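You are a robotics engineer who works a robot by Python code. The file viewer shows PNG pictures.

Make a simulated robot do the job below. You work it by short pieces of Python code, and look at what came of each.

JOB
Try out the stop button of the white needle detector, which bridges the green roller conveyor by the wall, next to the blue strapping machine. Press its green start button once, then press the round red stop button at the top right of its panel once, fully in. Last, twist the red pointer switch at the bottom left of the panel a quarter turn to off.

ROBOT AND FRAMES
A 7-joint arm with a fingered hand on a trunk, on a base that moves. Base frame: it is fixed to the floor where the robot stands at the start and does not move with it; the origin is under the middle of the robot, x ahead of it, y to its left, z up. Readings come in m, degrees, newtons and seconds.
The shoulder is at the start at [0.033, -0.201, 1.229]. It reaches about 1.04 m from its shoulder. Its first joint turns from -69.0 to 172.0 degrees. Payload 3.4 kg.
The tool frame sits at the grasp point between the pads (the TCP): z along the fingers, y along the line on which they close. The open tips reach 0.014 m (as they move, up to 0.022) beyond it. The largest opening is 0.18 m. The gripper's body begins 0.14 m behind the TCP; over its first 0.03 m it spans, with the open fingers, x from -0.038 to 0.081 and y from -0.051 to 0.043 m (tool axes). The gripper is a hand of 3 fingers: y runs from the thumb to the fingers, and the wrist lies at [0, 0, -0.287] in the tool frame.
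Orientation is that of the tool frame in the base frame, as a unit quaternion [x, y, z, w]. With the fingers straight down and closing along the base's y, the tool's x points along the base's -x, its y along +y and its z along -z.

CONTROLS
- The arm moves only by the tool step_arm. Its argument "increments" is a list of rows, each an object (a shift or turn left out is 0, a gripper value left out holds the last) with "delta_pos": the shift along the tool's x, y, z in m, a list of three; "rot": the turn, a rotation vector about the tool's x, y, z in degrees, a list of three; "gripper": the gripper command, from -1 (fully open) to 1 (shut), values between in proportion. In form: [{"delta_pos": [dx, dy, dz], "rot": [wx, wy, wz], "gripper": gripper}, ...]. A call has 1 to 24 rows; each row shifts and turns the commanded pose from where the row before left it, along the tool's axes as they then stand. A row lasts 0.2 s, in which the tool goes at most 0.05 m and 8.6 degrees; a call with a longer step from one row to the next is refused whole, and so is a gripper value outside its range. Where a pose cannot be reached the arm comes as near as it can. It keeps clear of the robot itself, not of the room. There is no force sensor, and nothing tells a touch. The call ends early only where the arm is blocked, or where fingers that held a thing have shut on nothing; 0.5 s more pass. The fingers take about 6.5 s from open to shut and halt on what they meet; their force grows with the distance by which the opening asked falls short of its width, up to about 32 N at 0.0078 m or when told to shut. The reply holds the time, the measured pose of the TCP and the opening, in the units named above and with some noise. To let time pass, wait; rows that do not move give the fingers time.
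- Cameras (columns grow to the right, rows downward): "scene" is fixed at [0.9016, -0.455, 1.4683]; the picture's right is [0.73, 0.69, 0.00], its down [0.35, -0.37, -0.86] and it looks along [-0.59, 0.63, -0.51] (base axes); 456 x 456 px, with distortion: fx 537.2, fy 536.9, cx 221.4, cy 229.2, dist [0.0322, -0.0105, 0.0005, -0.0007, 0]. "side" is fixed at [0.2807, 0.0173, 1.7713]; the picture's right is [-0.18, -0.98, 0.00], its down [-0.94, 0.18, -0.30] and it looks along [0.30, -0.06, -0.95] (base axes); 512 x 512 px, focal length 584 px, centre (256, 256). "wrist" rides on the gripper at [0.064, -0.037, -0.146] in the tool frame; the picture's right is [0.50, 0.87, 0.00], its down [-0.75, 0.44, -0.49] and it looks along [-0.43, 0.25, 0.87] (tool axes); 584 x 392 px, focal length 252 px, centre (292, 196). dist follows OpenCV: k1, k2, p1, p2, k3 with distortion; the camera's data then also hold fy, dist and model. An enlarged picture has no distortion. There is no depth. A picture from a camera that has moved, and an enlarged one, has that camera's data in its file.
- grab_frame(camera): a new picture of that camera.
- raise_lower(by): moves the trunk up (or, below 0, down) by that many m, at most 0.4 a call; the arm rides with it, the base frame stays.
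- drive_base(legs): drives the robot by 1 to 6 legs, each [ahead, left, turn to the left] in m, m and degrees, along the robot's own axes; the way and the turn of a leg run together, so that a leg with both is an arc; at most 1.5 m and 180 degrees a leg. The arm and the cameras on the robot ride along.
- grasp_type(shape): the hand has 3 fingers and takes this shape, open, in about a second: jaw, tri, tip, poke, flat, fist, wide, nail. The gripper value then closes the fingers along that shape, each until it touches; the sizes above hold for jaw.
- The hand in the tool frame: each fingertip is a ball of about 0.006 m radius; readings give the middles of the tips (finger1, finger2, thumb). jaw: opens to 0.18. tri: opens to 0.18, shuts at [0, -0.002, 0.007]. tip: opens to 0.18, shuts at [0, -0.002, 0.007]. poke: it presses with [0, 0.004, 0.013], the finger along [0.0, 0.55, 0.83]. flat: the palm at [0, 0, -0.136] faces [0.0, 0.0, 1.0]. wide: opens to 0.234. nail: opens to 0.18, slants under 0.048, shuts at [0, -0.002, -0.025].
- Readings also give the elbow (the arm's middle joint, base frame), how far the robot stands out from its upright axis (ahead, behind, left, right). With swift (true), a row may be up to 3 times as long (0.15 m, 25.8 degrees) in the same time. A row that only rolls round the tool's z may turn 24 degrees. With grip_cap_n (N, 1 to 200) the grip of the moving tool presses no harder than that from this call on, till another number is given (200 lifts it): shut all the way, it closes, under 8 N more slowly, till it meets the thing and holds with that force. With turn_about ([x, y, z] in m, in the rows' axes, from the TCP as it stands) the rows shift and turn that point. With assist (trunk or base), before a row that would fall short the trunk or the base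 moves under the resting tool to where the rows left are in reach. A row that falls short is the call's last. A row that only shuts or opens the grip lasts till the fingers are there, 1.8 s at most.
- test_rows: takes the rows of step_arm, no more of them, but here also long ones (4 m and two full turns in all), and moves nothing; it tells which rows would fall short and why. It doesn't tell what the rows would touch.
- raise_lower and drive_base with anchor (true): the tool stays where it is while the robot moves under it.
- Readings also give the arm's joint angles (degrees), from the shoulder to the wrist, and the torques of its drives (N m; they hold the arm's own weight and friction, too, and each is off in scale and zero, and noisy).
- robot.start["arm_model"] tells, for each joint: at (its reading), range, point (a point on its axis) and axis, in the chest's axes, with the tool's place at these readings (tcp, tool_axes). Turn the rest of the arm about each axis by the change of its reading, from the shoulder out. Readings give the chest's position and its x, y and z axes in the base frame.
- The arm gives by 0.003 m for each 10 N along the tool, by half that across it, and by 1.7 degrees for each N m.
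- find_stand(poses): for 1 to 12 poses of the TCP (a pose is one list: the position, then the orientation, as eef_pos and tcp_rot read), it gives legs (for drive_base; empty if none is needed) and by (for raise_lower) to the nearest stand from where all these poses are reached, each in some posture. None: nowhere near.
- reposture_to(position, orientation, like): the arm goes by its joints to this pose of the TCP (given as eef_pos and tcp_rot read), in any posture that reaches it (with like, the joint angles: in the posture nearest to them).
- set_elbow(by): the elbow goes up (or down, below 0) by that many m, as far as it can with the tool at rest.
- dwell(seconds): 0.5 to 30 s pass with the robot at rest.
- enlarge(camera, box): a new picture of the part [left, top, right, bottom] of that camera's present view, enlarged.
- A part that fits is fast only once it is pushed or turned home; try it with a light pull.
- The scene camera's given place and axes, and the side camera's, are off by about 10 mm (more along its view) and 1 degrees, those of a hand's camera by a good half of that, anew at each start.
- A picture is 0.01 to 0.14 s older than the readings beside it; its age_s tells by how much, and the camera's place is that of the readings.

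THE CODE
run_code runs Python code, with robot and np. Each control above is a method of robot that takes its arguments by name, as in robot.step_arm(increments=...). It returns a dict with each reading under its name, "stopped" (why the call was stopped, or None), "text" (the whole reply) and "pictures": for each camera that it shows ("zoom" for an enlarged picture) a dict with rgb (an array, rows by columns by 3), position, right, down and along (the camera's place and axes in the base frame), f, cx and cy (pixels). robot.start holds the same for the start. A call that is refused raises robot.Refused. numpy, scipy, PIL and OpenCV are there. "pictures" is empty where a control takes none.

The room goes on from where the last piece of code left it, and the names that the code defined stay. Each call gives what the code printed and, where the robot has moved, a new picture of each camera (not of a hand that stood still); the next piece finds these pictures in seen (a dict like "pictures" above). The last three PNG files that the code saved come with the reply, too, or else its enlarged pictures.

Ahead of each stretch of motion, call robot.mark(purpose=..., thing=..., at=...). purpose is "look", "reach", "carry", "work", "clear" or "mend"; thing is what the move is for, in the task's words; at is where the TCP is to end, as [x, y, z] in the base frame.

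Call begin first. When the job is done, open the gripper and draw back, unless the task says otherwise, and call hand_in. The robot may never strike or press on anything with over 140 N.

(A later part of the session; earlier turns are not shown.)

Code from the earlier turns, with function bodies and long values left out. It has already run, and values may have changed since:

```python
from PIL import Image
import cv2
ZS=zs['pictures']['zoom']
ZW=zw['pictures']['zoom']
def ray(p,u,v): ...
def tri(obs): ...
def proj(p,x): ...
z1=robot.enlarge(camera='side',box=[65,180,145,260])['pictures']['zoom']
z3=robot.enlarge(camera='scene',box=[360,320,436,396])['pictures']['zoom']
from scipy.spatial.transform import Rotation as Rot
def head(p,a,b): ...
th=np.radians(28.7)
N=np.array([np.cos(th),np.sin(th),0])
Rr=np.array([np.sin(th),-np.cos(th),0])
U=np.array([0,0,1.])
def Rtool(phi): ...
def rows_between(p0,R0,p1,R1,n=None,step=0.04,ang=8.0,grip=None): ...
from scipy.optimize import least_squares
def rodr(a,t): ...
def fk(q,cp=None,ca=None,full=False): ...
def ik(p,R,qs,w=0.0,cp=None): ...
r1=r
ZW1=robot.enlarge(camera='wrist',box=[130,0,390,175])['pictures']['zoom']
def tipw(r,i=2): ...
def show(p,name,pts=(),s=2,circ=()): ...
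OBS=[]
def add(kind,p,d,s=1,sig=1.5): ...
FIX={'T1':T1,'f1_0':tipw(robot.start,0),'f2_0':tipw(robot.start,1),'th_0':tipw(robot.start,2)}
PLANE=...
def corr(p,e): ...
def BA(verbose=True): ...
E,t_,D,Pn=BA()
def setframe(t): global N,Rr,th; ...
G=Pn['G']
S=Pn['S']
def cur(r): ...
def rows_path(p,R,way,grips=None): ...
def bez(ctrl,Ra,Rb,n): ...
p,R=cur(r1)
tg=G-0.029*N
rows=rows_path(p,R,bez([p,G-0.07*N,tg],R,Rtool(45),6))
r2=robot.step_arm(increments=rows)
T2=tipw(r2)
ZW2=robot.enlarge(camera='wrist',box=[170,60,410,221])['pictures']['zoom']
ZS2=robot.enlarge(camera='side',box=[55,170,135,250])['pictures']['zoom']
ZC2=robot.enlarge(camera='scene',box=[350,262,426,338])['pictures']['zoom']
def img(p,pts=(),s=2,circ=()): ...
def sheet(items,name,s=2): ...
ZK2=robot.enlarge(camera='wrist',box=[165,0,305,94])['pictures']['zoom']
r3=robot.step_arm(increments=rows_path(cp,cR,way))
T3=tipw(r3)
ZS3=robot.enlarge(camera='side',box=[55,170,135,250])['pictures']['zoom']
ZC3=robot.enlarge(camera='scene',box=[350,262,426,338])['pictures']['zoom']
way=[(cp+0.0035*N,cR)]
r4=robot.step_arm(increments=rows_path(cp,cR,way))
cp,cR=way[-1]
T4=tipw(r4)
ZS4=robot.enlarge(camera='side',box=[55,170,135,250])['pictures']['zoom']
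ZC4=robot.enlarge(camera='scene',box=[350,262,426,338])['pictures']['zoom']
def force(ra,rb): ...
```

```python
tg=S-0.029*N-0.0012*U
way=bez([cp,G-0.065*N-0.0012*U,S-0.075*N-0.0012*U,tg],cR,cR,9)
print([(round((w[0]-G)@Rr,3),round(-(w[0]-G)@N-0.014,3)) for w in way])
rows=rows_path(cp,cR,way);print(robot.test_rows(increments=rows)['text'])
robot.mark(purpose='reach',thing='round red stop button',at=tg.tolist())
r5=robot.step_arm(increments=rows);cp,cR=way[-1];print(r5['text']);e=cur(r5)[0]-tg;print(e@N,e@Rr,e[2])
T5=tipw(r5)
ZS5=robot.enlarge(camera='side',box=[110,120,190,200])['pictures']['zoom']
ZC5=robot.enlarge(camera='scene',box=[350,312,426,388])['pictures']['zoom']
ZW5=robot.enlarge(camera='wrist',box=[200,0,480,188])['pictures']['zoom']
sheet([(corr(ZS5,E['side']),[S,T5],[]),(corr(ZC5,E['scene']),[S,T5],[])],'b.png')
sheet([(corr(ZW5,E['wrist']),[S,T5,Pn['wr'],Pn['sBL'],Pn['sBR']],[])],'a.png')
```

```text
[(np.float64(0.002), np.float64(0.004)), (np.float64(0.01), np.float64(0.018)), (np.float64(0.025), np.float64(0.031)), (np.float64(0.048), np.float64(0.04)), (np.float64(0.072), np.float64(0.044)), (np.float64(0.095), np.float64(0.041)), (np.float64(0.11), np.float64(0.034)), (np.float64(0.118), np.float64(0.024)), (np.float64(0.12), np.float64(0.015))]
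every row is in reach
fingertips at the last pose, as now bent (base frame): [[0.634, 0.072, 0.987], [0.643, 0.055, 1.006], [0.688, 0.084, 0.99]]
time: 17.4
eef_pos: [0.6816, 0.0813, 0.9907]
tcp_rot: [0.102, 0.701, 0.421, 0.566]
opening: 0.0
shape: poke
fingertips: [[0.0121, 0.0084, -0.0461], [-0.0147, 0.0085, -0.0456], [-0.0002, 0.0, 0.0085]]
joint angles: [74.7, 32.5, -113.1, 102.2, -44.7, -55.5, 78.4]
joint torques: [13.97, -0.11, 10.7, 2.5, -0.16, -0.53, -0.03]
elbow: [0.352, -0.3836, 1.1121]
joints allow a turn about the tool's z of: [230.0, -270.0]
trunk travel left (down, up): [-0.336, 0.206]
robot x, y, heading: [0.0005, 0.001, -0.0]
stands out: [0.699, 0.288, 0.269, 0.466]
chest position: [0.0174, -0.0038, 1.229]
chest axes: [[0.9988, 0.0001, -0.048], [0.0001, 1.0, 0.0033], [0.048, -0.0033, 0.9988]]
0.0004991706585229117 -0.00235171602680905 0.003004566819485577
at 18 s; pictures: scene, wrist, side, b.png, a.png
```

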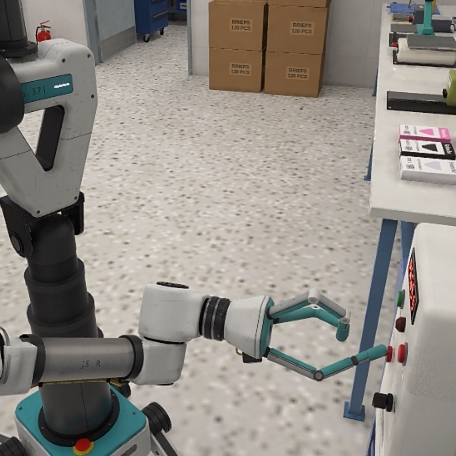

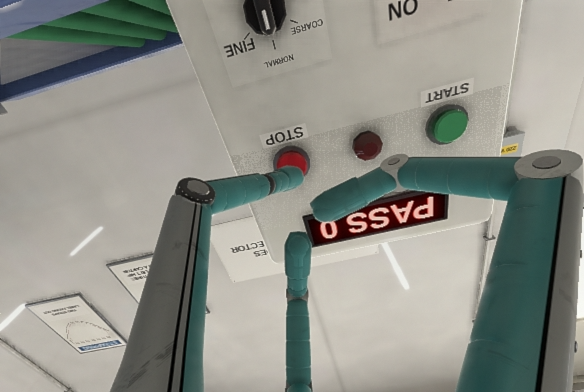

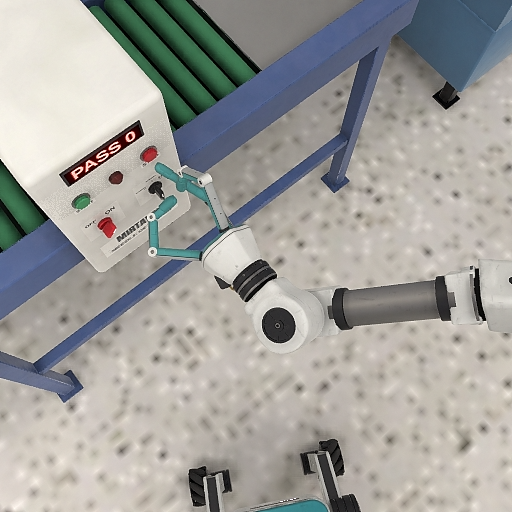

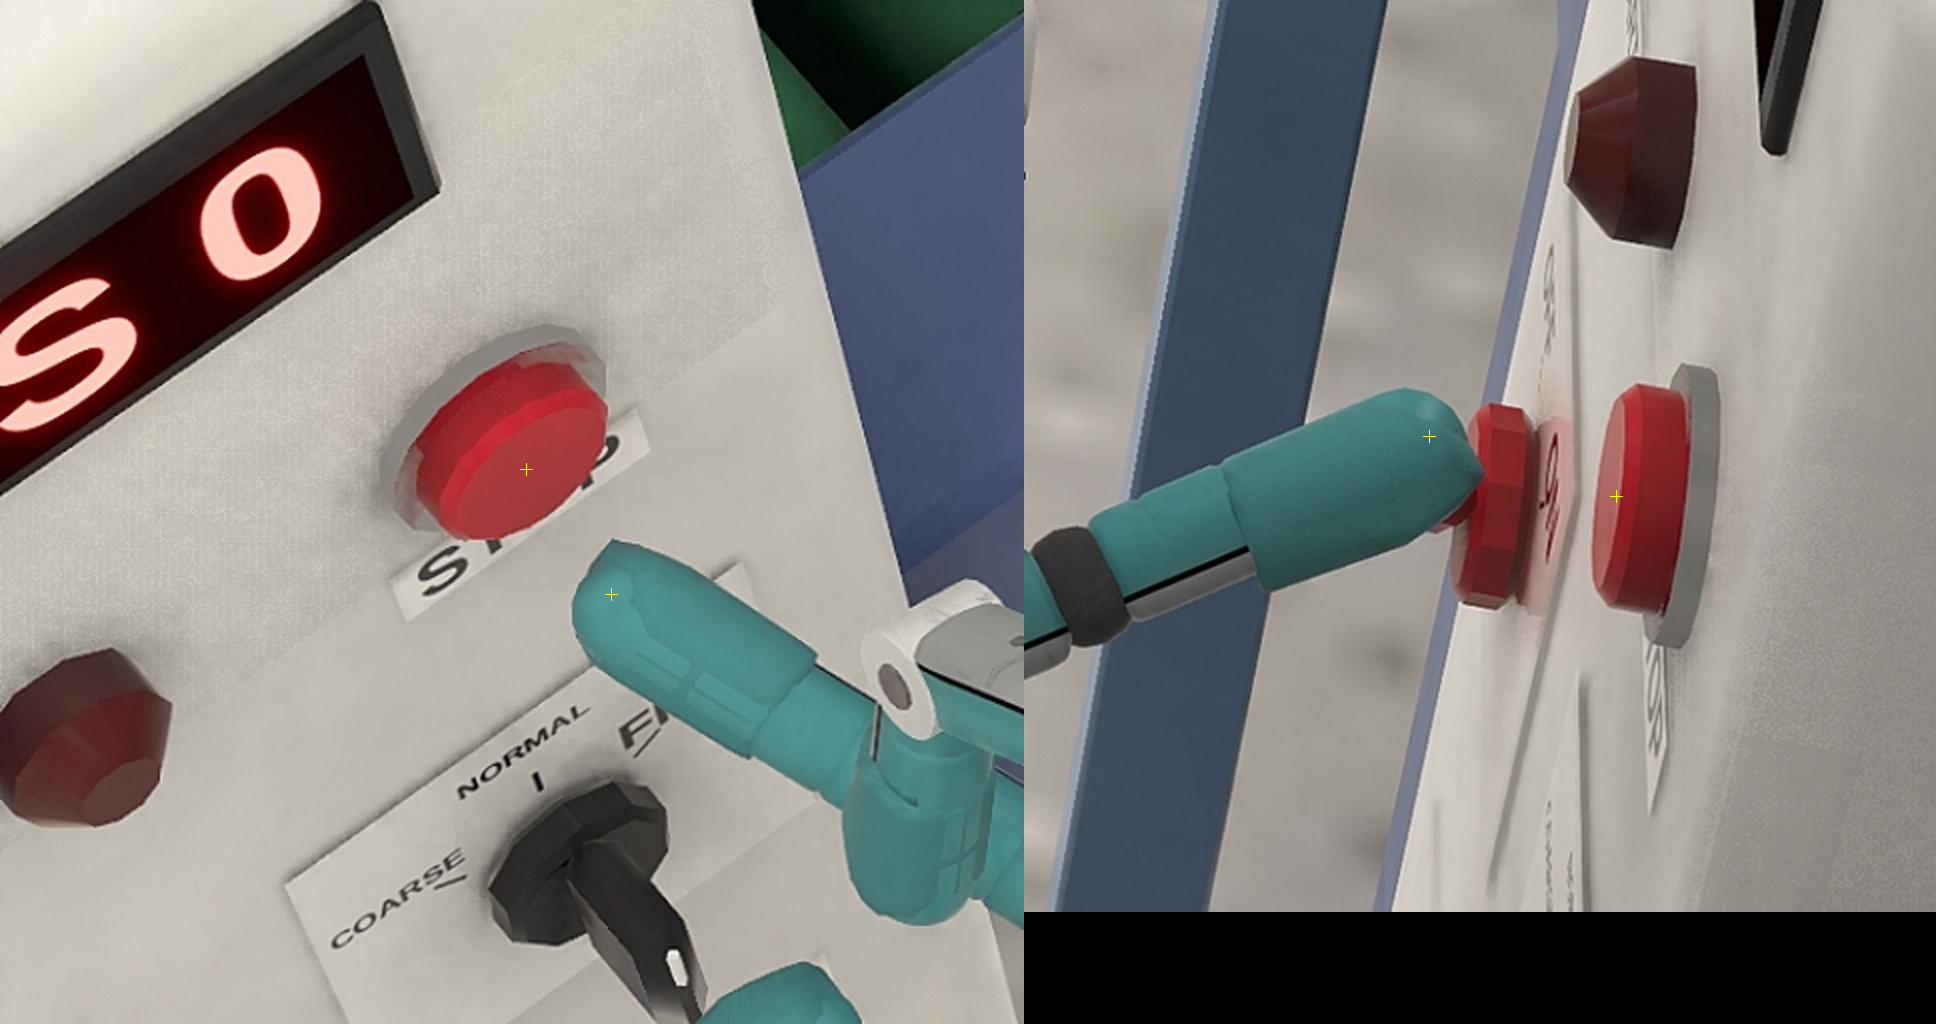

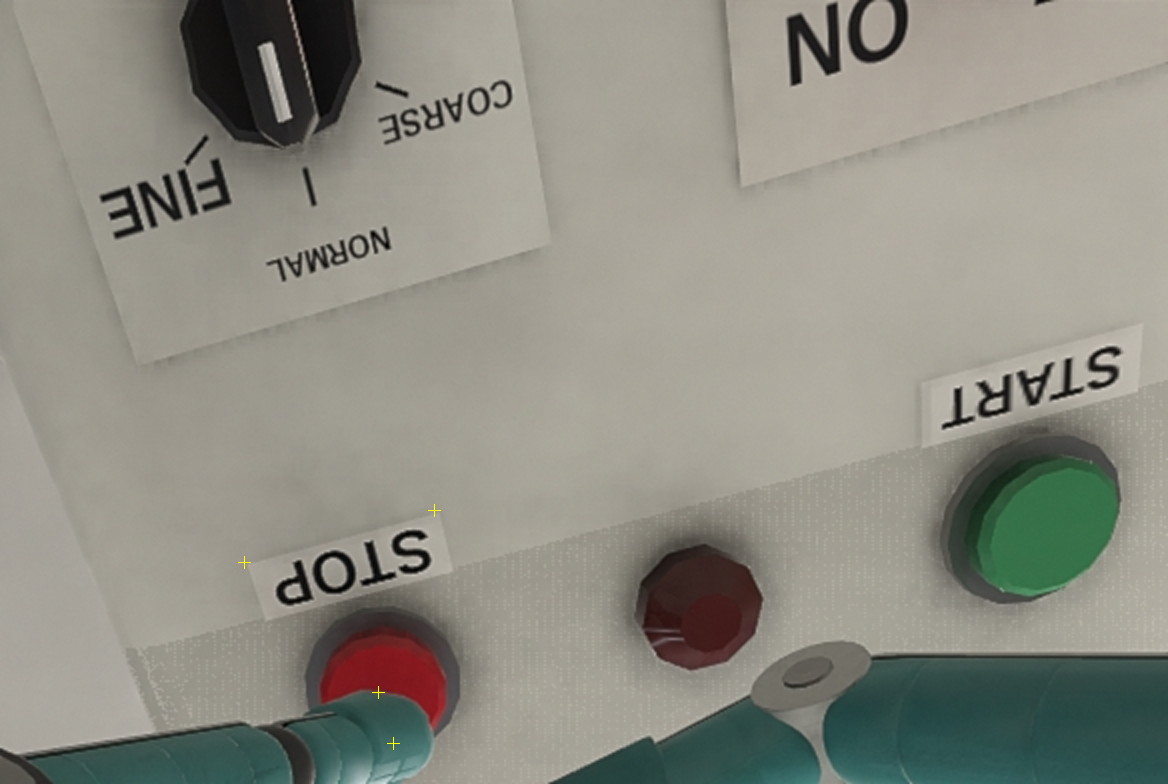

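```python
way=[(cp+d*N-0.001*U,cR) for d in (0.006,0.011,0.015,0.018,0.021,0.0235)]
robot.mark(purpose='work',thing='round red stop button',at=way[-1][0].tolist())
r6=robot.step_arm(increments=rows_path(cp,cR,way));cp,cR=way[-1];print(r6['text']);e=cur(r6)[0]-cp;print(e@N,e@Rr,e[2],force(r5,r6)@N)
T6=tipw(r6);print((T6-T4)@N)
ZS6=robot.enlarge(camera='side',box=[110,120,190,200])['pictures']['zoom']
ZC6=robot.enlarge(camera='scene',box=[350,312,426,388])['pictures']['zoom']
sheet([(corr(ZS6,E['side']),[S,T6],[]),(corr(ZC6,E['scene']),[S,T6],[])],'b.png')
sheet([(corr(ZK2,E['wrist']),[Pn['wr'],Pn['tON'],Pn['tOFF']],[])],'a.png')
```

```text
time: 20.0
eef_pos: [0.6982, 0.0868, 0.9868]
tcp_rot: [0.104, 0.701, 0.42, 0.566]
opening: 0.0
shape: poke
fingertips: [[0.0121, 0.0084, -0.0461], [-0.0147, 0.0085, -0.0456], [-0.0005, 0.0019, 0.0067]]
joint angles: [75.1, 30.4, -112.9, 98.4, -44.1, -53.9, 79.7]
joint torques: [16.24, -2.07, 12.93, 1.19, -0.05, -0.11, 0.0]
elbow: [0.3602, -0.3703, 1.1123]
joints allow a turn about the tool's z of: [240.0, -270.0]
trunk travel left (down, up): [-0.336, 0.206]
robot x, y, heading: [0.0004, 0.0008, -0.0]
stands out: [0.714, 0.287, 0.269, 0.455]
chest position: [0.0153, -0.0064, 1.229]
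chest axes: [[0.9989, -0.0001, -0.0468], [0.0003, 1.0, 0.0049], [0.0468, -0.005, 0.9989]]
-0.005785802099918292 0.0007228306182086492 0.00010456681948556312 9.873878104221196
-0.0005676543060004895
at 20 s; pictures: scene, wrist, side, b.png, a.png
```

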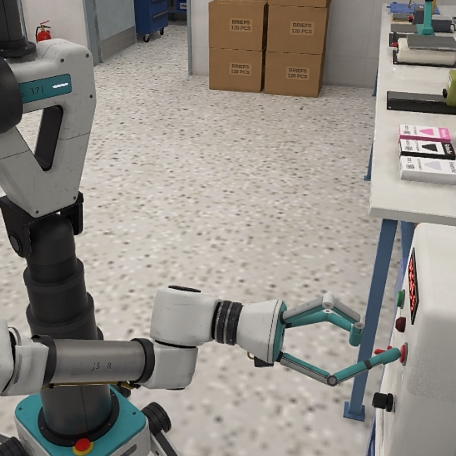

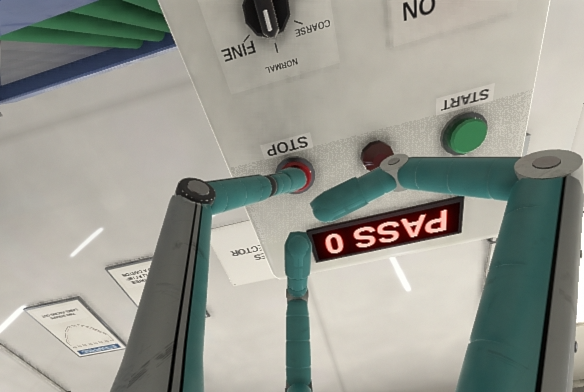

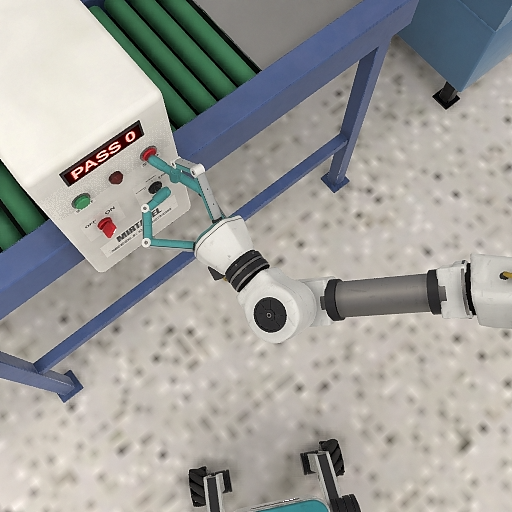

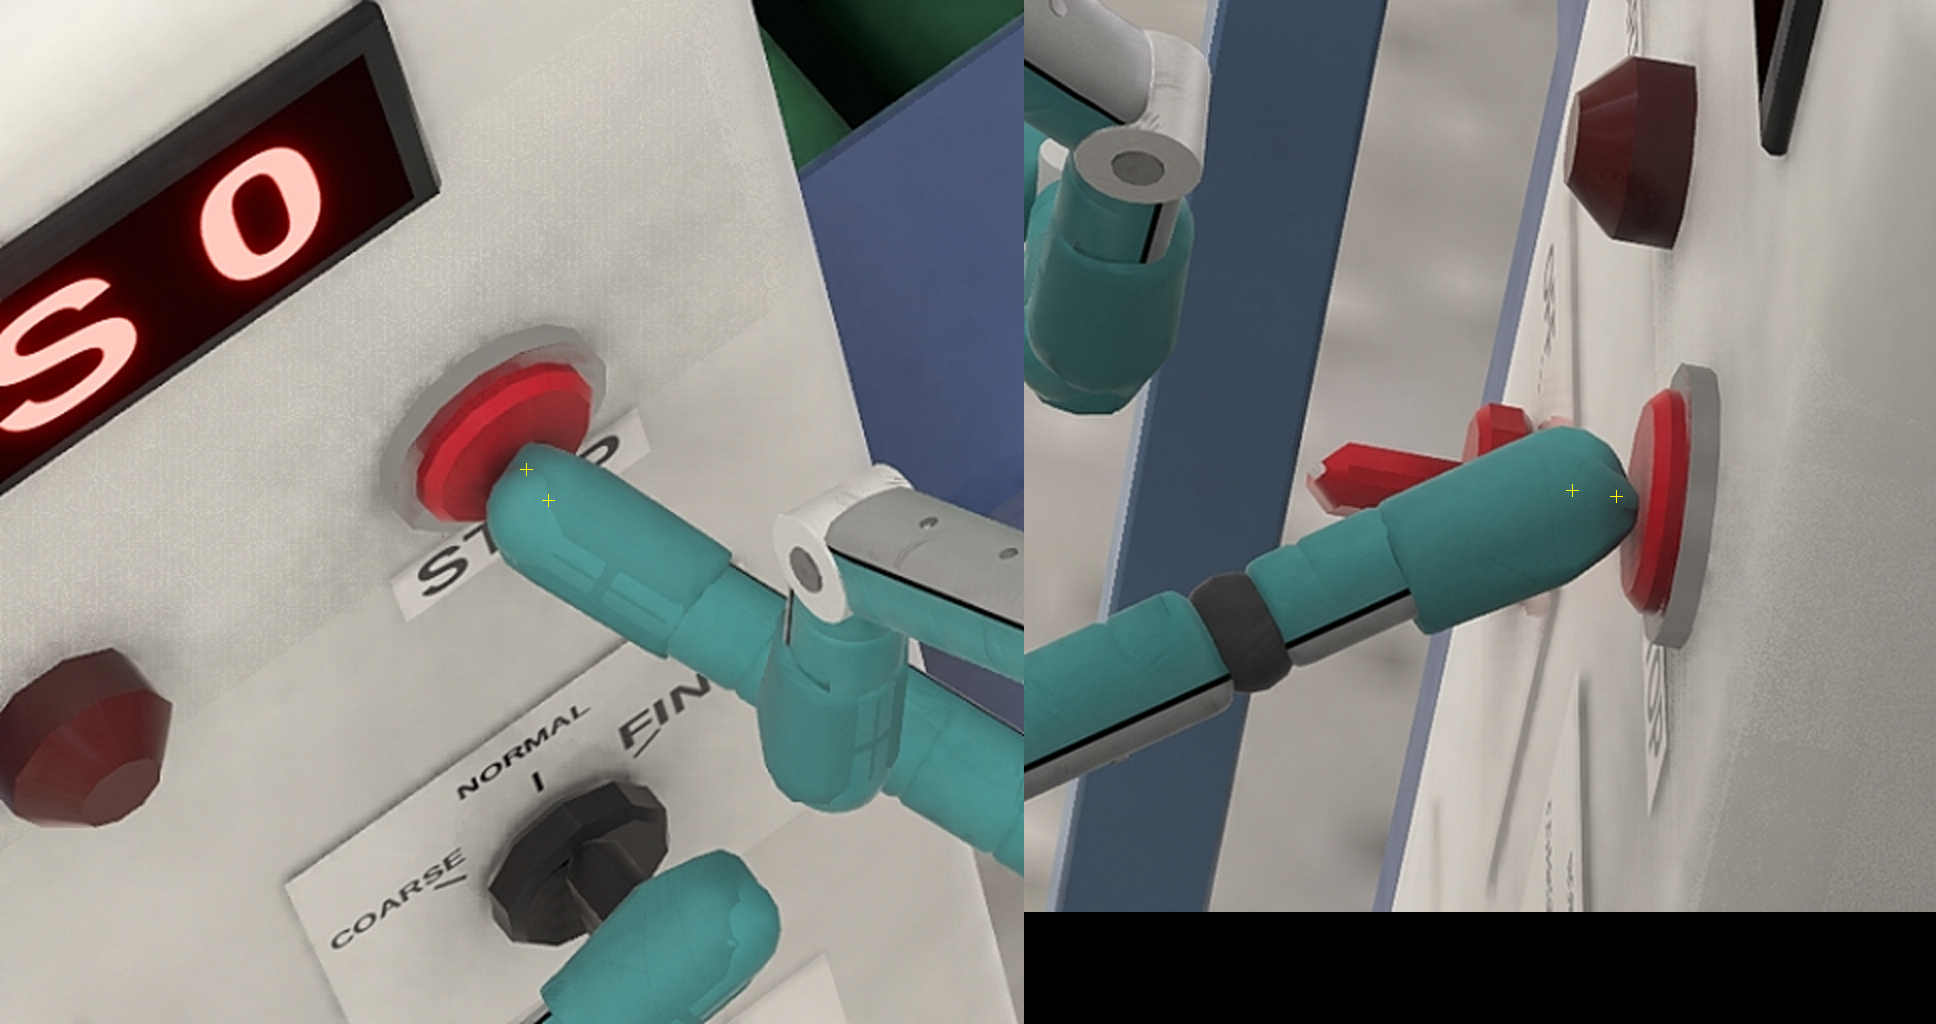

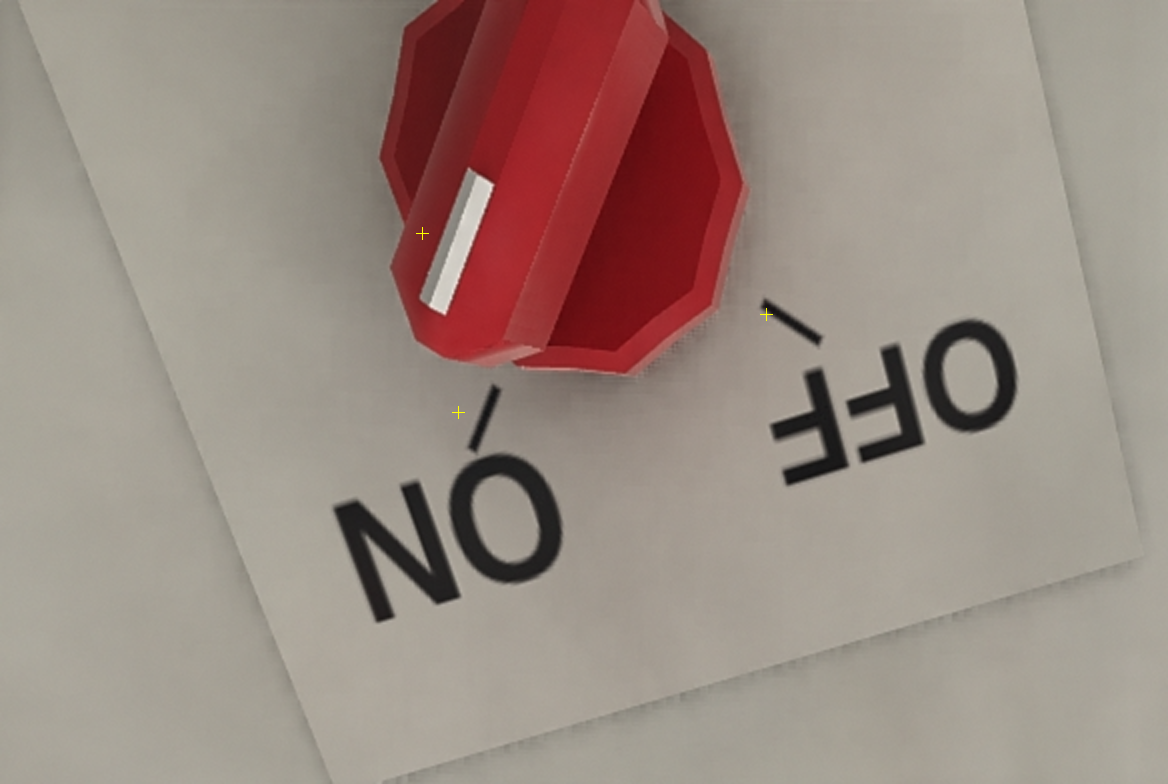

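```python
add('wrist',ZK2,{'wr':(462,247),'tON':(485,418),'tOFF':(792,322),'rTL':(1145,555)},s=2,sig=3)
add('wrist',ZW2,{'gBL':(655,306),'gBR':(432,365),'gTL':(669,374),'gTR':(453,431),'rTL':(639,35),'rTR':(173,171),'dBL':(683,749)},s=2,sig=2)
add('wrist',ZW5,{'gBL':(1143,323),'gBR':(922,382),'gTL':(1138,391),'gTR':(922,448),'rTR':(741,187),'bTL':(551,243),'bTR':(138,366),'sBL':(441,514),'sBR':(249,565),'sTL':(452,570),'L':(712,622),'G':(1049,531),'wb':(275,82),'tN':(309,187)},s=2,sig=2.5)
E,t_,D,Pn=BA()
n_=np.array([np.cos(t_),np.sin(t_),0]);rr_=np.array([n_[1],-n_[0],0])
def onpl(kind,p,u,v,out,s=2):
    o,d=ray(corr(p,E[kind]),u/s,v/s);x=o+d*((D-out-o@n_)/(d@n_));return np.array([x@rr_,x[2]])
print('black top ends',onpl('wrist',ZW1,215,102,0.026),onpl('wrist',ZW1,278,266,0.026))
print('black top sides',onpl('wrist',ZW1,202,130,0.023),onpl('wrist',ZW1,248,117,0.023),onpl('wrist',ZW1,298,244,0.023))
print('red top',onpl('wrist',ZK2,391,267,0.023),onpl('wrist',ZK2,507,338,0.023),onpl('wrist',ZK2,640,0,0.023),onpl('wrist',ZK2,430,350,0.024))
print('red disc',[onpl('wrist',ZK2,u,v,0.005) for u,v in ((380,158),(404,28),(708,50),(746,187),(716,306),(630,374))])
print('white',onpl('wrist',ZK2,486,178,0.027),onpl('wrist',ZK2,437,311,0.027))
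sheet([(z1,[],[]),(z3,[],[])],'a.png')
```

```text
cost 52.94319156231496 heading 28.09954375455544 0.24530449634620743 d 0.6786200049660253 0.0012512352189492201
wrist [-0.0054  0.0003 -0.005 ] [0.0148 1.0258 0.6557]
side [0.001  0.0019 0.0011] [ 0.2316 -0.0644  0.4697]
scene [-0.0019 -0.0062 -0.0051] [ 0.8367  0.6292 -0.4109]
G [0.6537 0.2005 0.9905] [0.0013 0.0015 0.0015] right 0.131 out 0.0075
L [0.6785 0.1452 0.99  ] [0.0013 0.0015 0.0015] right 0.1915 out 0.0117
S [0.7104 0.0942 0.9898] [0.0012 0.0015 0.0015] right 0.2515 out 0.0076
rBL [0.6479 0.2272 0.8562] [0.0015 0.0017 0.0024] right 0.1048 out 0.0001
rBR [0.6811 0.1651 0.8555] [0.0014 0.0016 0.0021] right 0.1752 out 0.0
rTL [0.6487 0.2263 0.9253] [0.0014 0.0015 0.0015] right 0.1059 out -0.0002
rTR [0.6813 0.1646 0.925 ] [0.0013 0.0015 0.0015] right 0.1757 out 0.0001
tN [0.7121 0.1069 0.9076] [0.0013 0.0015 0.0016] right 0.2411 out 0.0001
tOFF [0.6589 0.2068 0.9028] [0.0014 0.0015 0.0015] right 0.1279 out -0.0001
tON [0.6709 0.1845 0.9027] [0.0014 0.0015 0.0016] right 0.1532 out -0.0001
wb [0.6886 0.0941 0.8966] [0.0014 0.0015 0.0016] right 0.2413 out 0.0268
wr [0.6434 0.1785 0.8951] [0.0014 0.0015 0.0015] right 0.1456 out 0.027
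  res side rTL [-0.1384  8.0697]
  res wrist rTL [-8.1144 -0.7344]
  res wrist rTR [ 5.3131 -0.4958]
  res wrist rBL [-7.3414  0.4071]
  res wrist bTR [9.7835 1.9491]
  res side T1 [5.6322 9.5291]
  res scene T1 [-11.0354   2.5111]
  res wrist T1 [2.5411 9.6294]
  res side f2_0 [1.5283 2.3353]
  res side f1_0 [ 0.385  -1.5315]
  res scene f2_0 [-0.8978 -0.2305]
black top ends [0.24   0.8763] [0.2409 0.9028]
black top sides [0.2452 0.879 ] [0.2363 0.8794] [0.2365 0.9002]
red top [0.1509 0.8945] [0.145  0.9003] [0.13   0.8854] [0.1501 0.8997]
red disc [array([0.1529, 0.8859]), array([0.1482, 0.8794]), array([0.1279, 0.886 ]), array([0.128 , 0.8943]), array([0.1325, 0.9007]), array([0.1402, 0.9031])]
white [0.1423 0.8922] [0.1481 0.8981]
at 20 s; pictures: a.png
```

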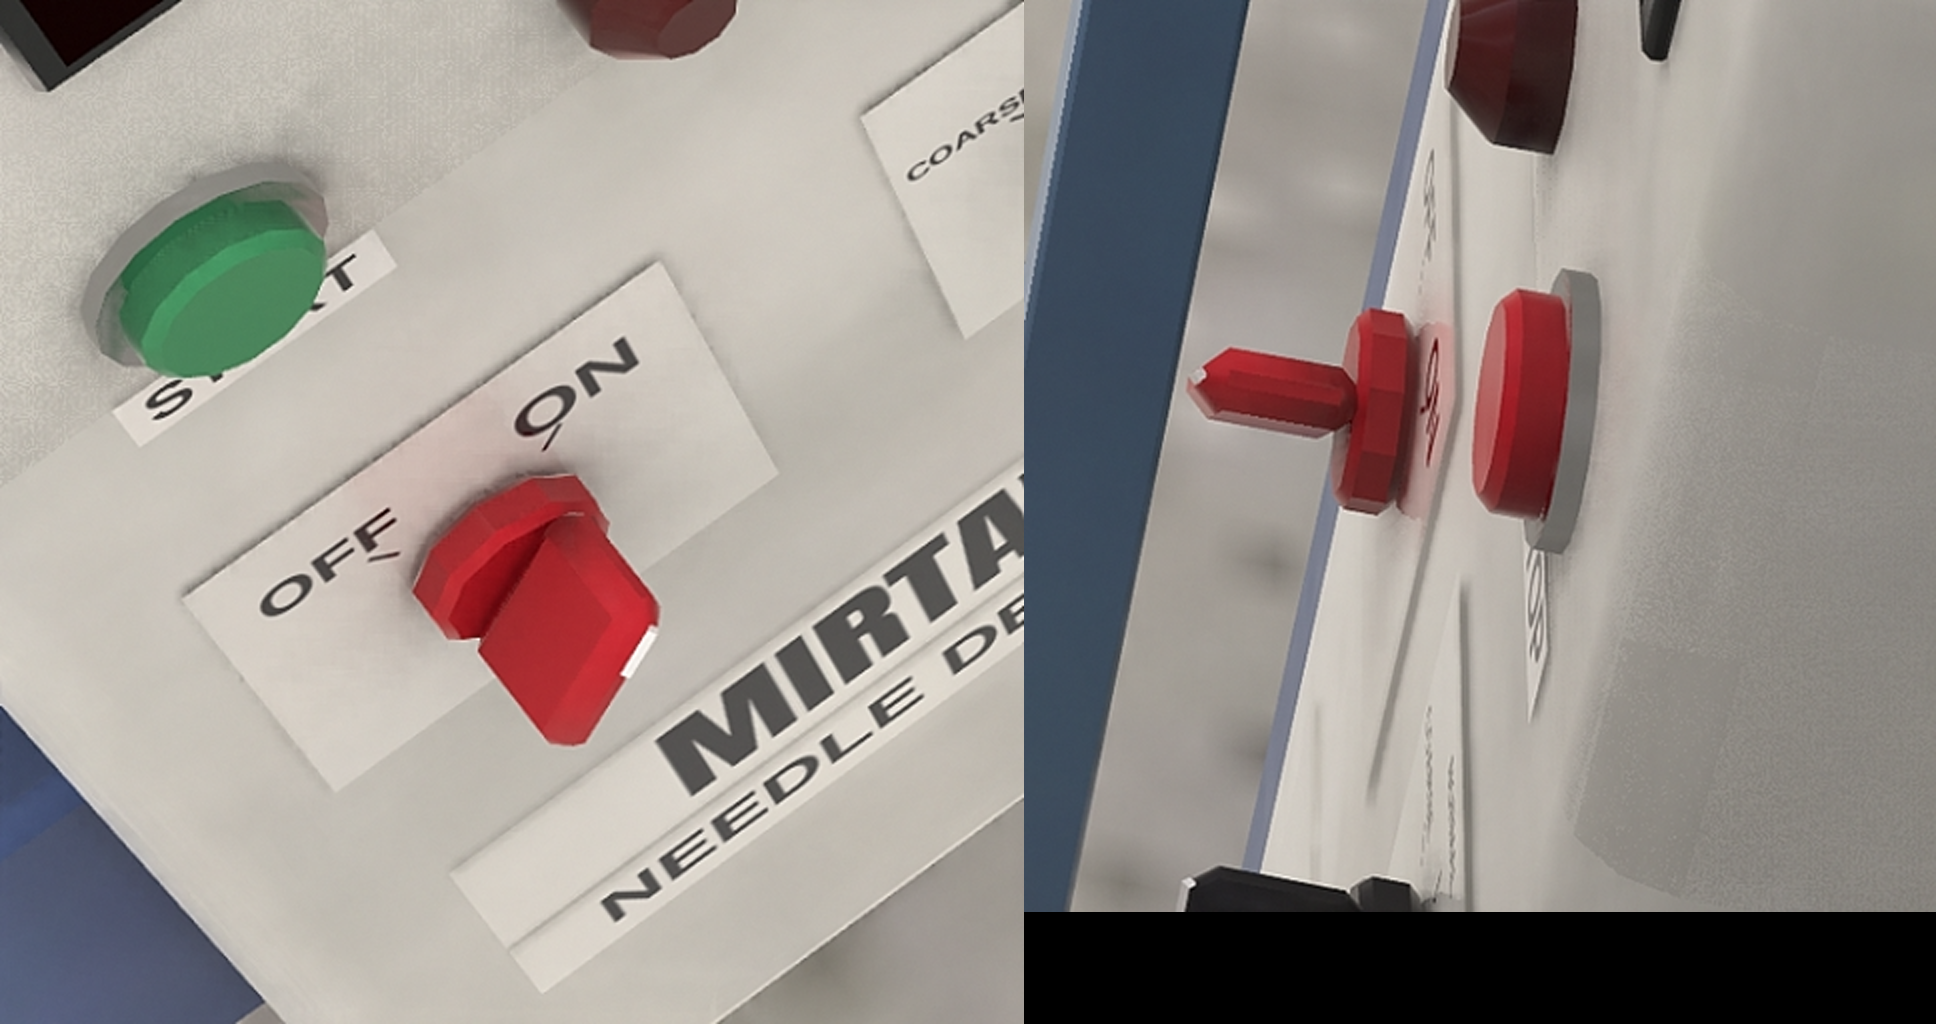

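```python
OBS=[o for o in OBS if not (o[1] is ZW and o[2] in('rTL','rTR','rBL','bTR')) and not (o[1] is ZS and o[2]=='rTL')]
def BA2(verbose=True):
    names=sorted({o[2] for o in OBS if o[2] not in FIX})
    x0=[Pn[n] if n in Pn else tri([(o[1],o[3],o[4]) for o in OBS if o[2]==n])[0] for n in names]
    kinds=['wrist','side','scene']
    key=lambda p:tuple(np.round(p['position'],4))
    views=sorted({key(o[1]) for o in OBS if o[0]=='wrist'});nb=20+3*len(names)
    def un(x): return {k:x[6*i:6*i+6] for i,k in enumerate(kinds)},x[18],x[19],{**FIX,**{n:x[20+3*i:23+3*i] for i,n in enumerate(names)}}
    def f(x):
        E,t,d,Pn=un(x);res=[];cache={};V=x[nb:].reshape(-1,6)
        for kind,p,k,u,v,sg in OBS:
            if id(p) not in cache: cache[id(p)]=corr(p,E[kind]+(V[views.index(key(p))] if kind=='wrist' else 0))
            res+=list((proj(cache[id(p)],Pn[k])-[u,v])/sg)
        n=np.array([np.cos(t),np.sin(t),0])
        res+=[(Pn[k]@n-d)/0.0005 for k in PLANE]
        res+=[(Pn['G']-Pn['S'])@n/0.0003,(Pn['G']-Pn['S'])[2]/0.0004,(Pn['rTL']-Pn['bTR'])[2]/0.0006]
        res+=[((T-Pn[k])@n+0.0065-0.003)/0.0007 for T,k in((T4,'G'),(T6,'S'))]
        for k,s_ in zip(kinds,(0.55,1,1)): res+=list(E[k][:3]/(np.array([.007,.007,.012])*s_))+list(E[k][3:]/np.radians(0.7*s_))
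        res+=list((V/np.r_[[0.0008]*3,[np.radians(0.1)]*3]).ravel())
        return np.array(res)
    x=np.r_[np.zeros(18),th,0.674,np.ravel(x0),np.zeros(6*len(views))]
    r=least_squares(f,x,loss='soft_l1',x_scale=0.01)
    E,t,d,Q=un(r.x);sd=np.sqrt(np.diag(np.linalg.inv(r.jac.T@r.jac)))
    n=np.array([np.cos(t),np.sin(t),0]);rr=np.array([n[1],-n[0],0])
    if verbose:
        print('cost',r.cost,'heading',np.degrees(t),np.degrees(sd[18]),'d',d);print(r.x[nb:].reshape(-1,6))
        for k in kinds: print(k,E[k][:3],np.degrees(E[k][3:]))
        for i,k in enumerate(names):
            if k in('G','S','wr','tON','tOFF'): print(k,Q[k],sd[20+3*i:23+3*i],'right',round(Q[k]@rr,4),'out',round(d-Q[k]@n,4))
    return E,t,d,Q
E,t_,D,Pn=BA2()
setframe(t_)
K0=(Pn['tON']+Pn['tOFF'])/2-U*0.0126;K0+=N*(D-K0@N);print('K0',K0,np.mean([Pn[k] for k in('rTL','rTR','rBL','rBR')],0))
W=[(cp,cR),(S-0.08*N-0.02*Rr-0.02*U,Rtool(45)),(K0-0.055*N,Rtool(45)),(K0-0.023*N,Rtool(45)),(K0-0.023*N,Rtool(-47)),(K0-0.14*N,Rtool(-47))]
rows=[]
for a,b in zip(W[:-1],W[1:]): rows+=rows_between(*a,*b,n=1)
print(robot.test_rows(increments=rows)['text'])
```

```text
cost 20.146363131877344 heading 28.370893793365223 0.23167136551299625 d 0.6734323687593229
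[[ 0.     -0.0003  0.0001  0.0009  0.0003 -0.0001]
 [ 0.0007  0.0004  0.     -0.0005  0.0006  0.0003]
 [-0.0009  0.0001 -0.0003 -0.0001 -0.0005  0.0001]
 [-0.0001 -0.0001  0.0001  0.0001  0.     -0.0001]]
wrist [-0.0042  0.0022 -0.0084] [0.3648 0.6741 0.1722]
side [-0.0029  0.0038  0.0039] [0.2569 0.3555 0.11  ]
scene [-0.0001 -0.0075 -0.0008] [ 0.7024  0.3252 -0.2301]
G [0.65   0.1983 0.9889] [0.0009 0.0014 0.0016] right 0.1344 out 0.0073
S [0.7071 0.0925 0.9889] [0.0008 0.0013 0.0016] right 0.2546 out 0.0073
tOFF [0.6552 0.2038 0.9013] [0.0011 0.0015 0.0019] right 0.1321 out 0.0001
tON [0.6673 0.1816 0.9013] [0.0011 0.0014 0.0019] right 0.1573 out 0.0
wr [0.6397 0.1755 0.8939] [0.0011 0.0014 0.0019] right 0.1495 out 0.0272
K0 [0.6613 0.1927 0.8887] [0.6612 0.1927 0.8886]
every row is in reach
fingertips at the last pose, as now bent (base frame): [[0.499, 0.102, 0.876], [0.49, 0.119, 0.894], [0.543, 0.132, 0.889]]
at 20 s; pictures: scene, wrist, side
```

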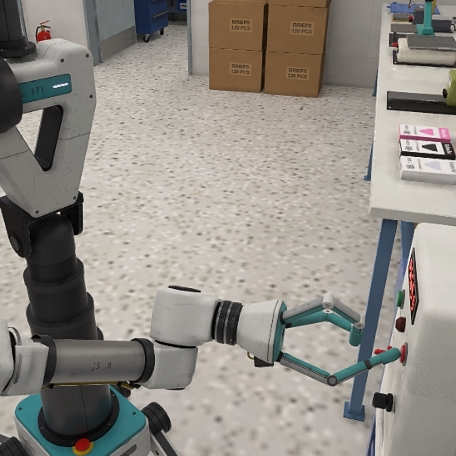

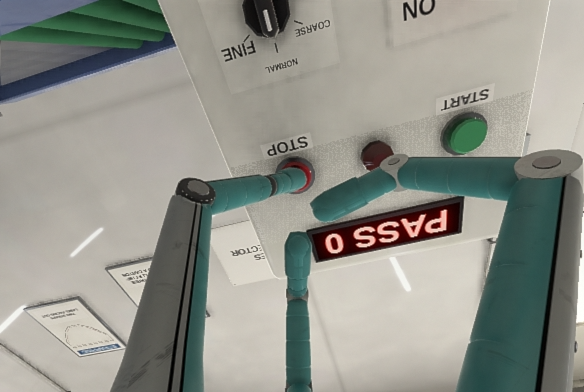

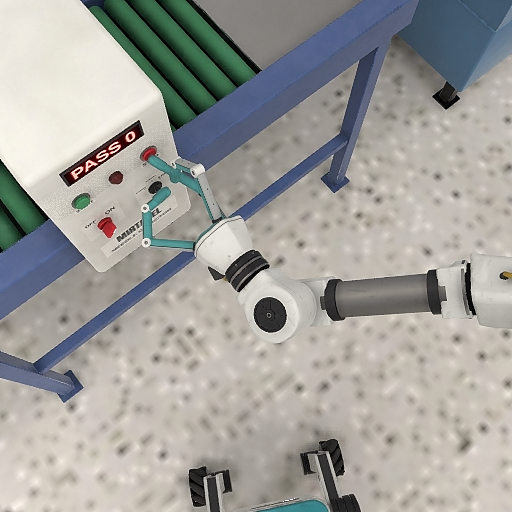

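```python
G=Pn['G'];S=Pn['S']
mid=S-0.07*N-0.015*Rr-0.015*U
way=bez([cp,cp-0.04*N,mid],cR,Rtool(45),4)
robot.mark(purpose='clear',thing='round red stop button',at=mid.tolist())
r7=robot.step_arm(increments=rows_path(cp,cR,way));cp,cR=way[-1];print(r7['stopped'],cur(r7)[0]-cp)
YC=-0.004
pre=K0-0.056*N-Rtool(45).apply([0,YC,0])
robot.mark(purpose='reach',thing='red pointer switch',at=(pre+0.033*N).tolist())
r8=robot.grasp_type(shape='jaw');print(r8['stopped'],r8['fingertips'],r8['opening'],cur(r8)[0]-cp)
way=bez([cp,pre-0.04*N,pre],cR,cR,22)
r9=robot.step_arm(increments=rows_path(cp,cR,way,[0.68]*22));cp,cR=way[-1];print(r9['text']);e=cur(r9)[0]-cp;print(e@N,e@Rr,e[2])
def look(r,name='b.png',marks=True):
    tips=[tipw(r,i) for i in range(3)]
    a=robot.enlarge(camera='side',box=[72,188,152,268])['pictures']['zoom']
    b=robot.enlarge(camera='scene',box=[335,315,411,391])['pictures']['zoom']
    c=robot.enlarge(camera='wrist',box=[222,110,372,211])['pictures']['zoom']
    pts=tips+[K0-0.026*N,Pn['tON'],Pn['tOFF']] if marks else [];ci=[(t,.006) for t in tips] if marks else []
    sheet([(corr(a,E['side']),pts,ci),(corr(b,E['scene']),pts,ci)],name)
    sheet([(corr(c,E['wrist']),pts,ci)],'a.png');return a,b,c
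L9=look(r9)
```

```text
None [-0.0003  0.0019  0.0026]
None [[0.0811, 0.0476, 0.0082], [-0.0804, 0.0469, 0.0072], [0.0003, -0.0961, 0.0073]] 0.1774 [-0.0003  0.0017  0.0025]
time: 27.0
eef_pos: [0.6109, 0.1699, 0.893]
tcp_rot: [0.103, 0.701, 0.42, 0.567]
opening: 0.0286
shape: jaw
fingertips: [[0.0179, 0.0104, 0.0067], [-0.0182, 0.01, 0.0072], [0.0004, -0.0208, 0.007]]
joint angles: [62.9, 18.4, -116.2, 93.3, -49.0, -66.7, 77.3]
joint torques: [13.25, -1.0, 8.9, 3.81, -0.29, -0.51, -0.1]
elbow: [0.3514, -0.2955, 1.0314]
joints allow a turn about the tool's z of: [170.0, -270.0]
trunk travel left (down, up): [-0.336, 0.206]
robot x, y, heading: [0.0005, 0.001, -0.0]
stands out: [0.634, 0.288, 0.269, 0.376]
chest position: [0.0177, -0.0025, 1.2298]
chest axes: [[0.9989, 0.0001, -0.0475], [0.0, 1.0, 0.0026], [0.0475, -0.0026, 0.9989]]
0.0008250997564958463 -0.001057619275918028 0.0014478916275372233
at 27 s; pictures: scene, wrist, side, b.png, a.png
```

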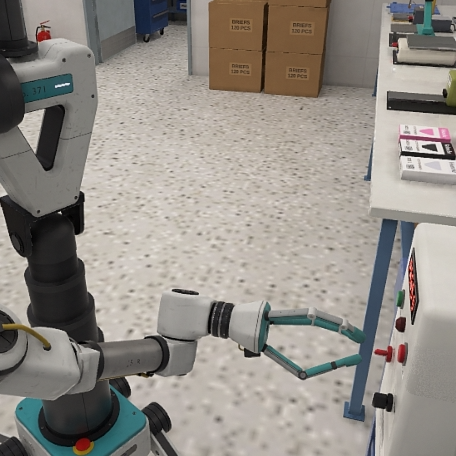

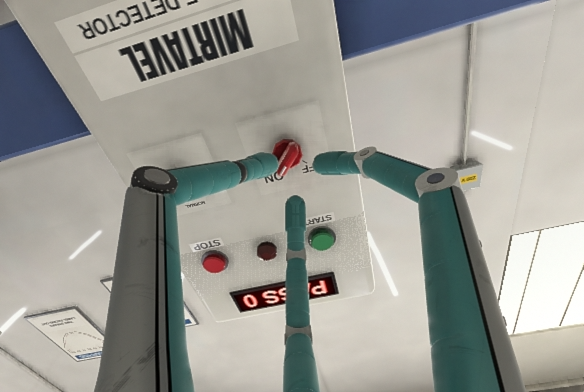

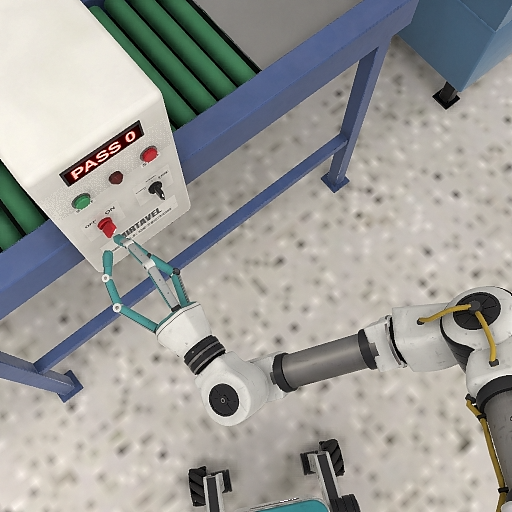

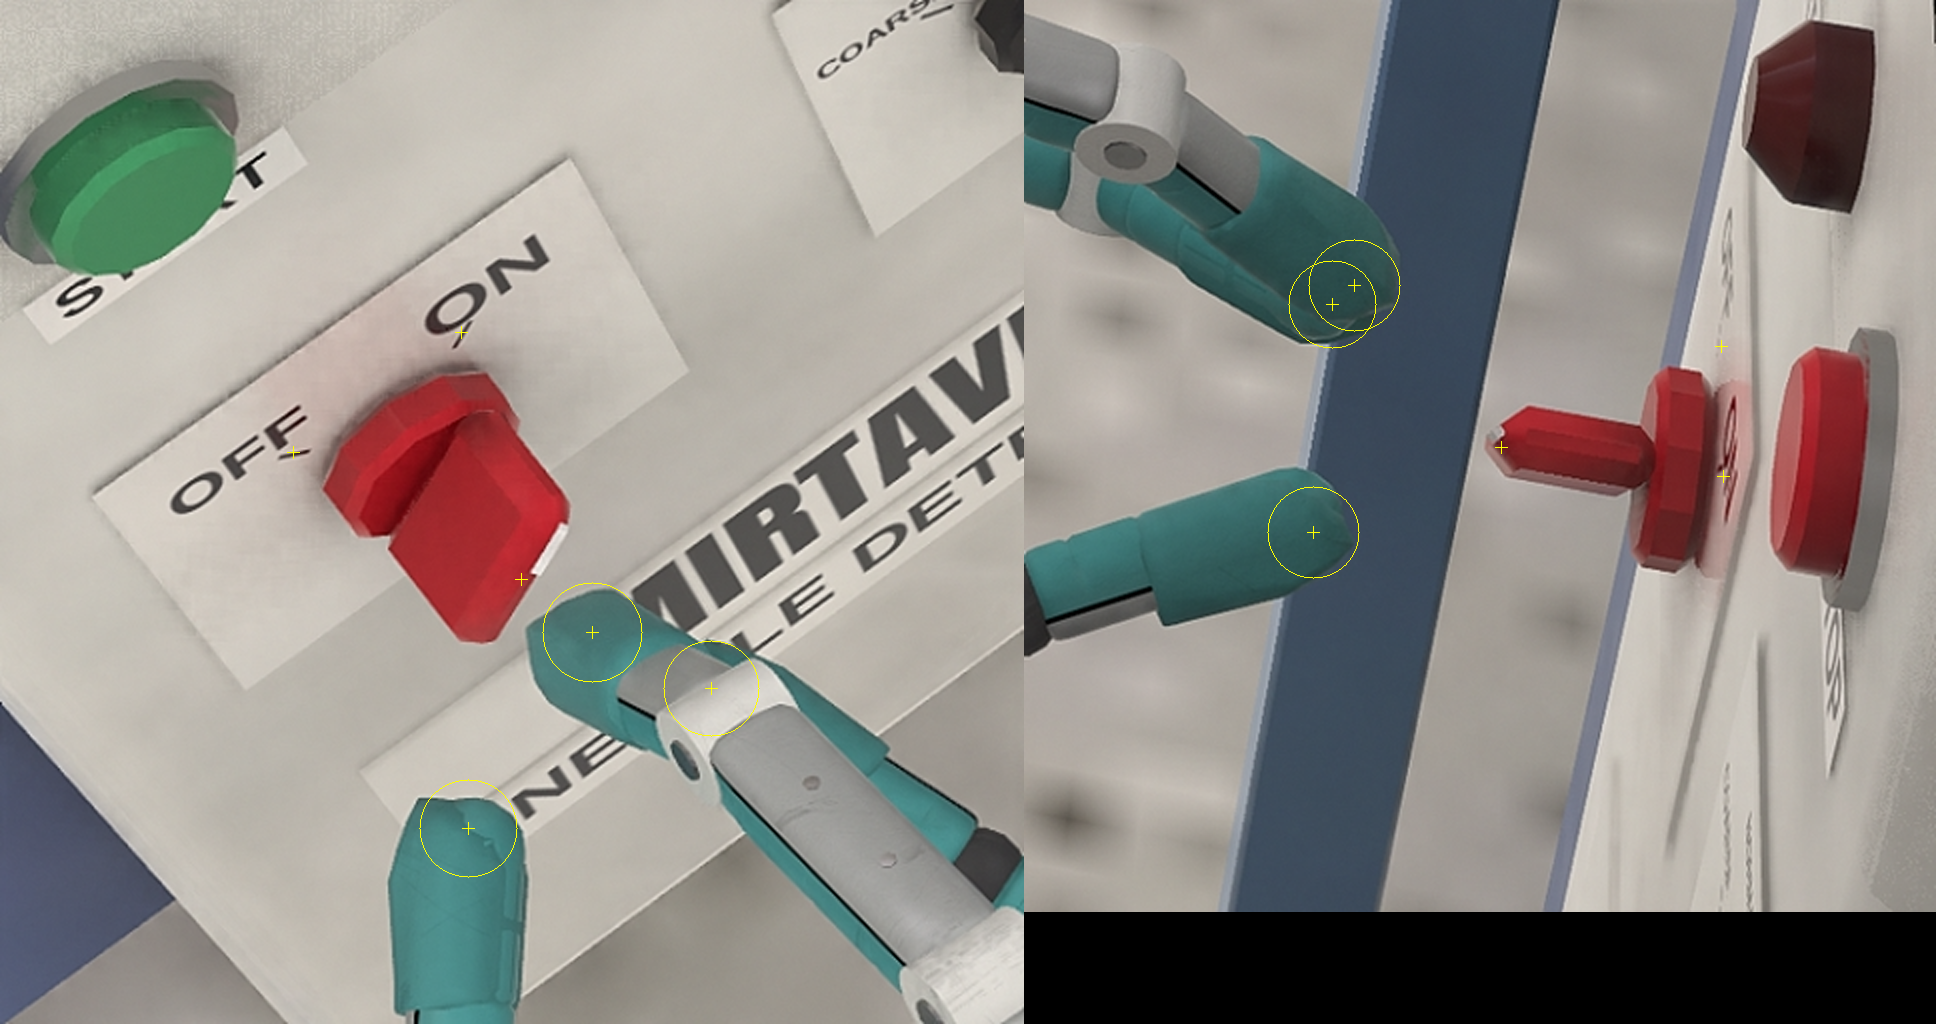

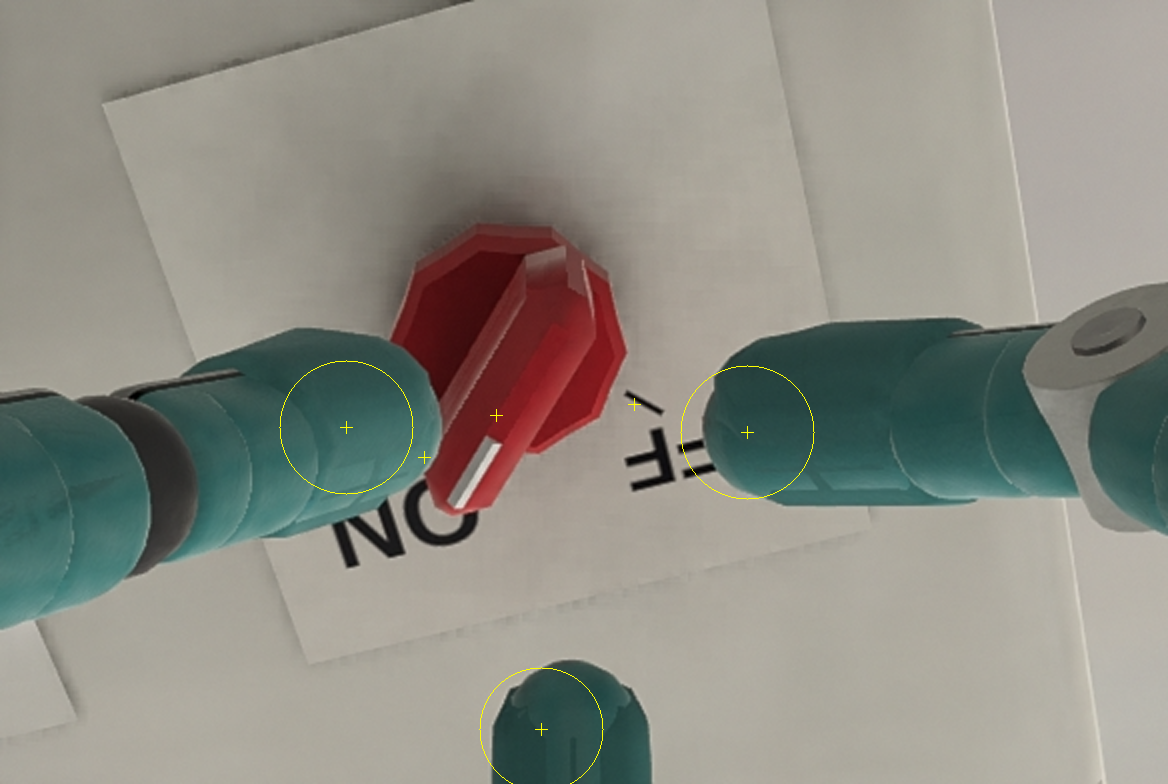

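```python
tg=cp+0.0332*N+cR.apply([0,-0.001,0])
way=bez([cp,tg],cR,cR,5)
rows=rows_path(cp,cR,way,[0.68]*5)+[{'gripper':1.0}]
robot.mark(purpose='reach',thing='red pointer switch',at=tg.tolist())
r10=robot.step_arm(increments=rows,grip_cap_n=20);cp,cR=way[-1];print(r10['text']);e=cur(r10)[0]-cp;print(e@N,e@Rr,e[2])
print('axis in tool',cur(r10)[1].inv().apply(K0-0.016*N-cur(r10)[0]))
L10=look(r10)
```

```text
time: 30.0
eef_pos: [0.6401, 0.1849, 0.8924]
tcp_rot: [0.103, 0.701, 0.42, 0.567]
opening: 0.0087
shape: jaw
fingertips: [[0.0039, 0.0028, 0.0069], [-0.0043, 0.0027, 0.0059], [0.0003, -0.0114, 0.0059]]
joint angles: [63.4, 15.9, -114.5, 87.6, -48.3, -63.0, 79.0]
joint torques: [13.47, -1.65, 8.78, 3.25, -0.43, -0.55, 0.0]
elbow: [0.3587, -0.2791, 1.0327]
joints allow a turn about the tool's z of: [160.0, -270.0]
trunk travel left (down, up): [-0.336, 0.206]
robot x, y, heading: [0.0005, 0.001, -0.0]
stands out: [0.66, 0.288, 0.269, 0.36]
chest position: [0.0181, -0.002, 1.2298]
chest axes: [[0.9989, 0.0001, -0.0479], [0.0, 1.0, 0.0022], [0.0479, -0.0022, 0.9989]]
0.0004455492819560746 -0.0010879004172883954 0.0015549984087237512
axis in tool [ 0.0003 -0.0048  0.0064]
at 30 s; pictures: scene, wrist, side, b.png, a.png
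```

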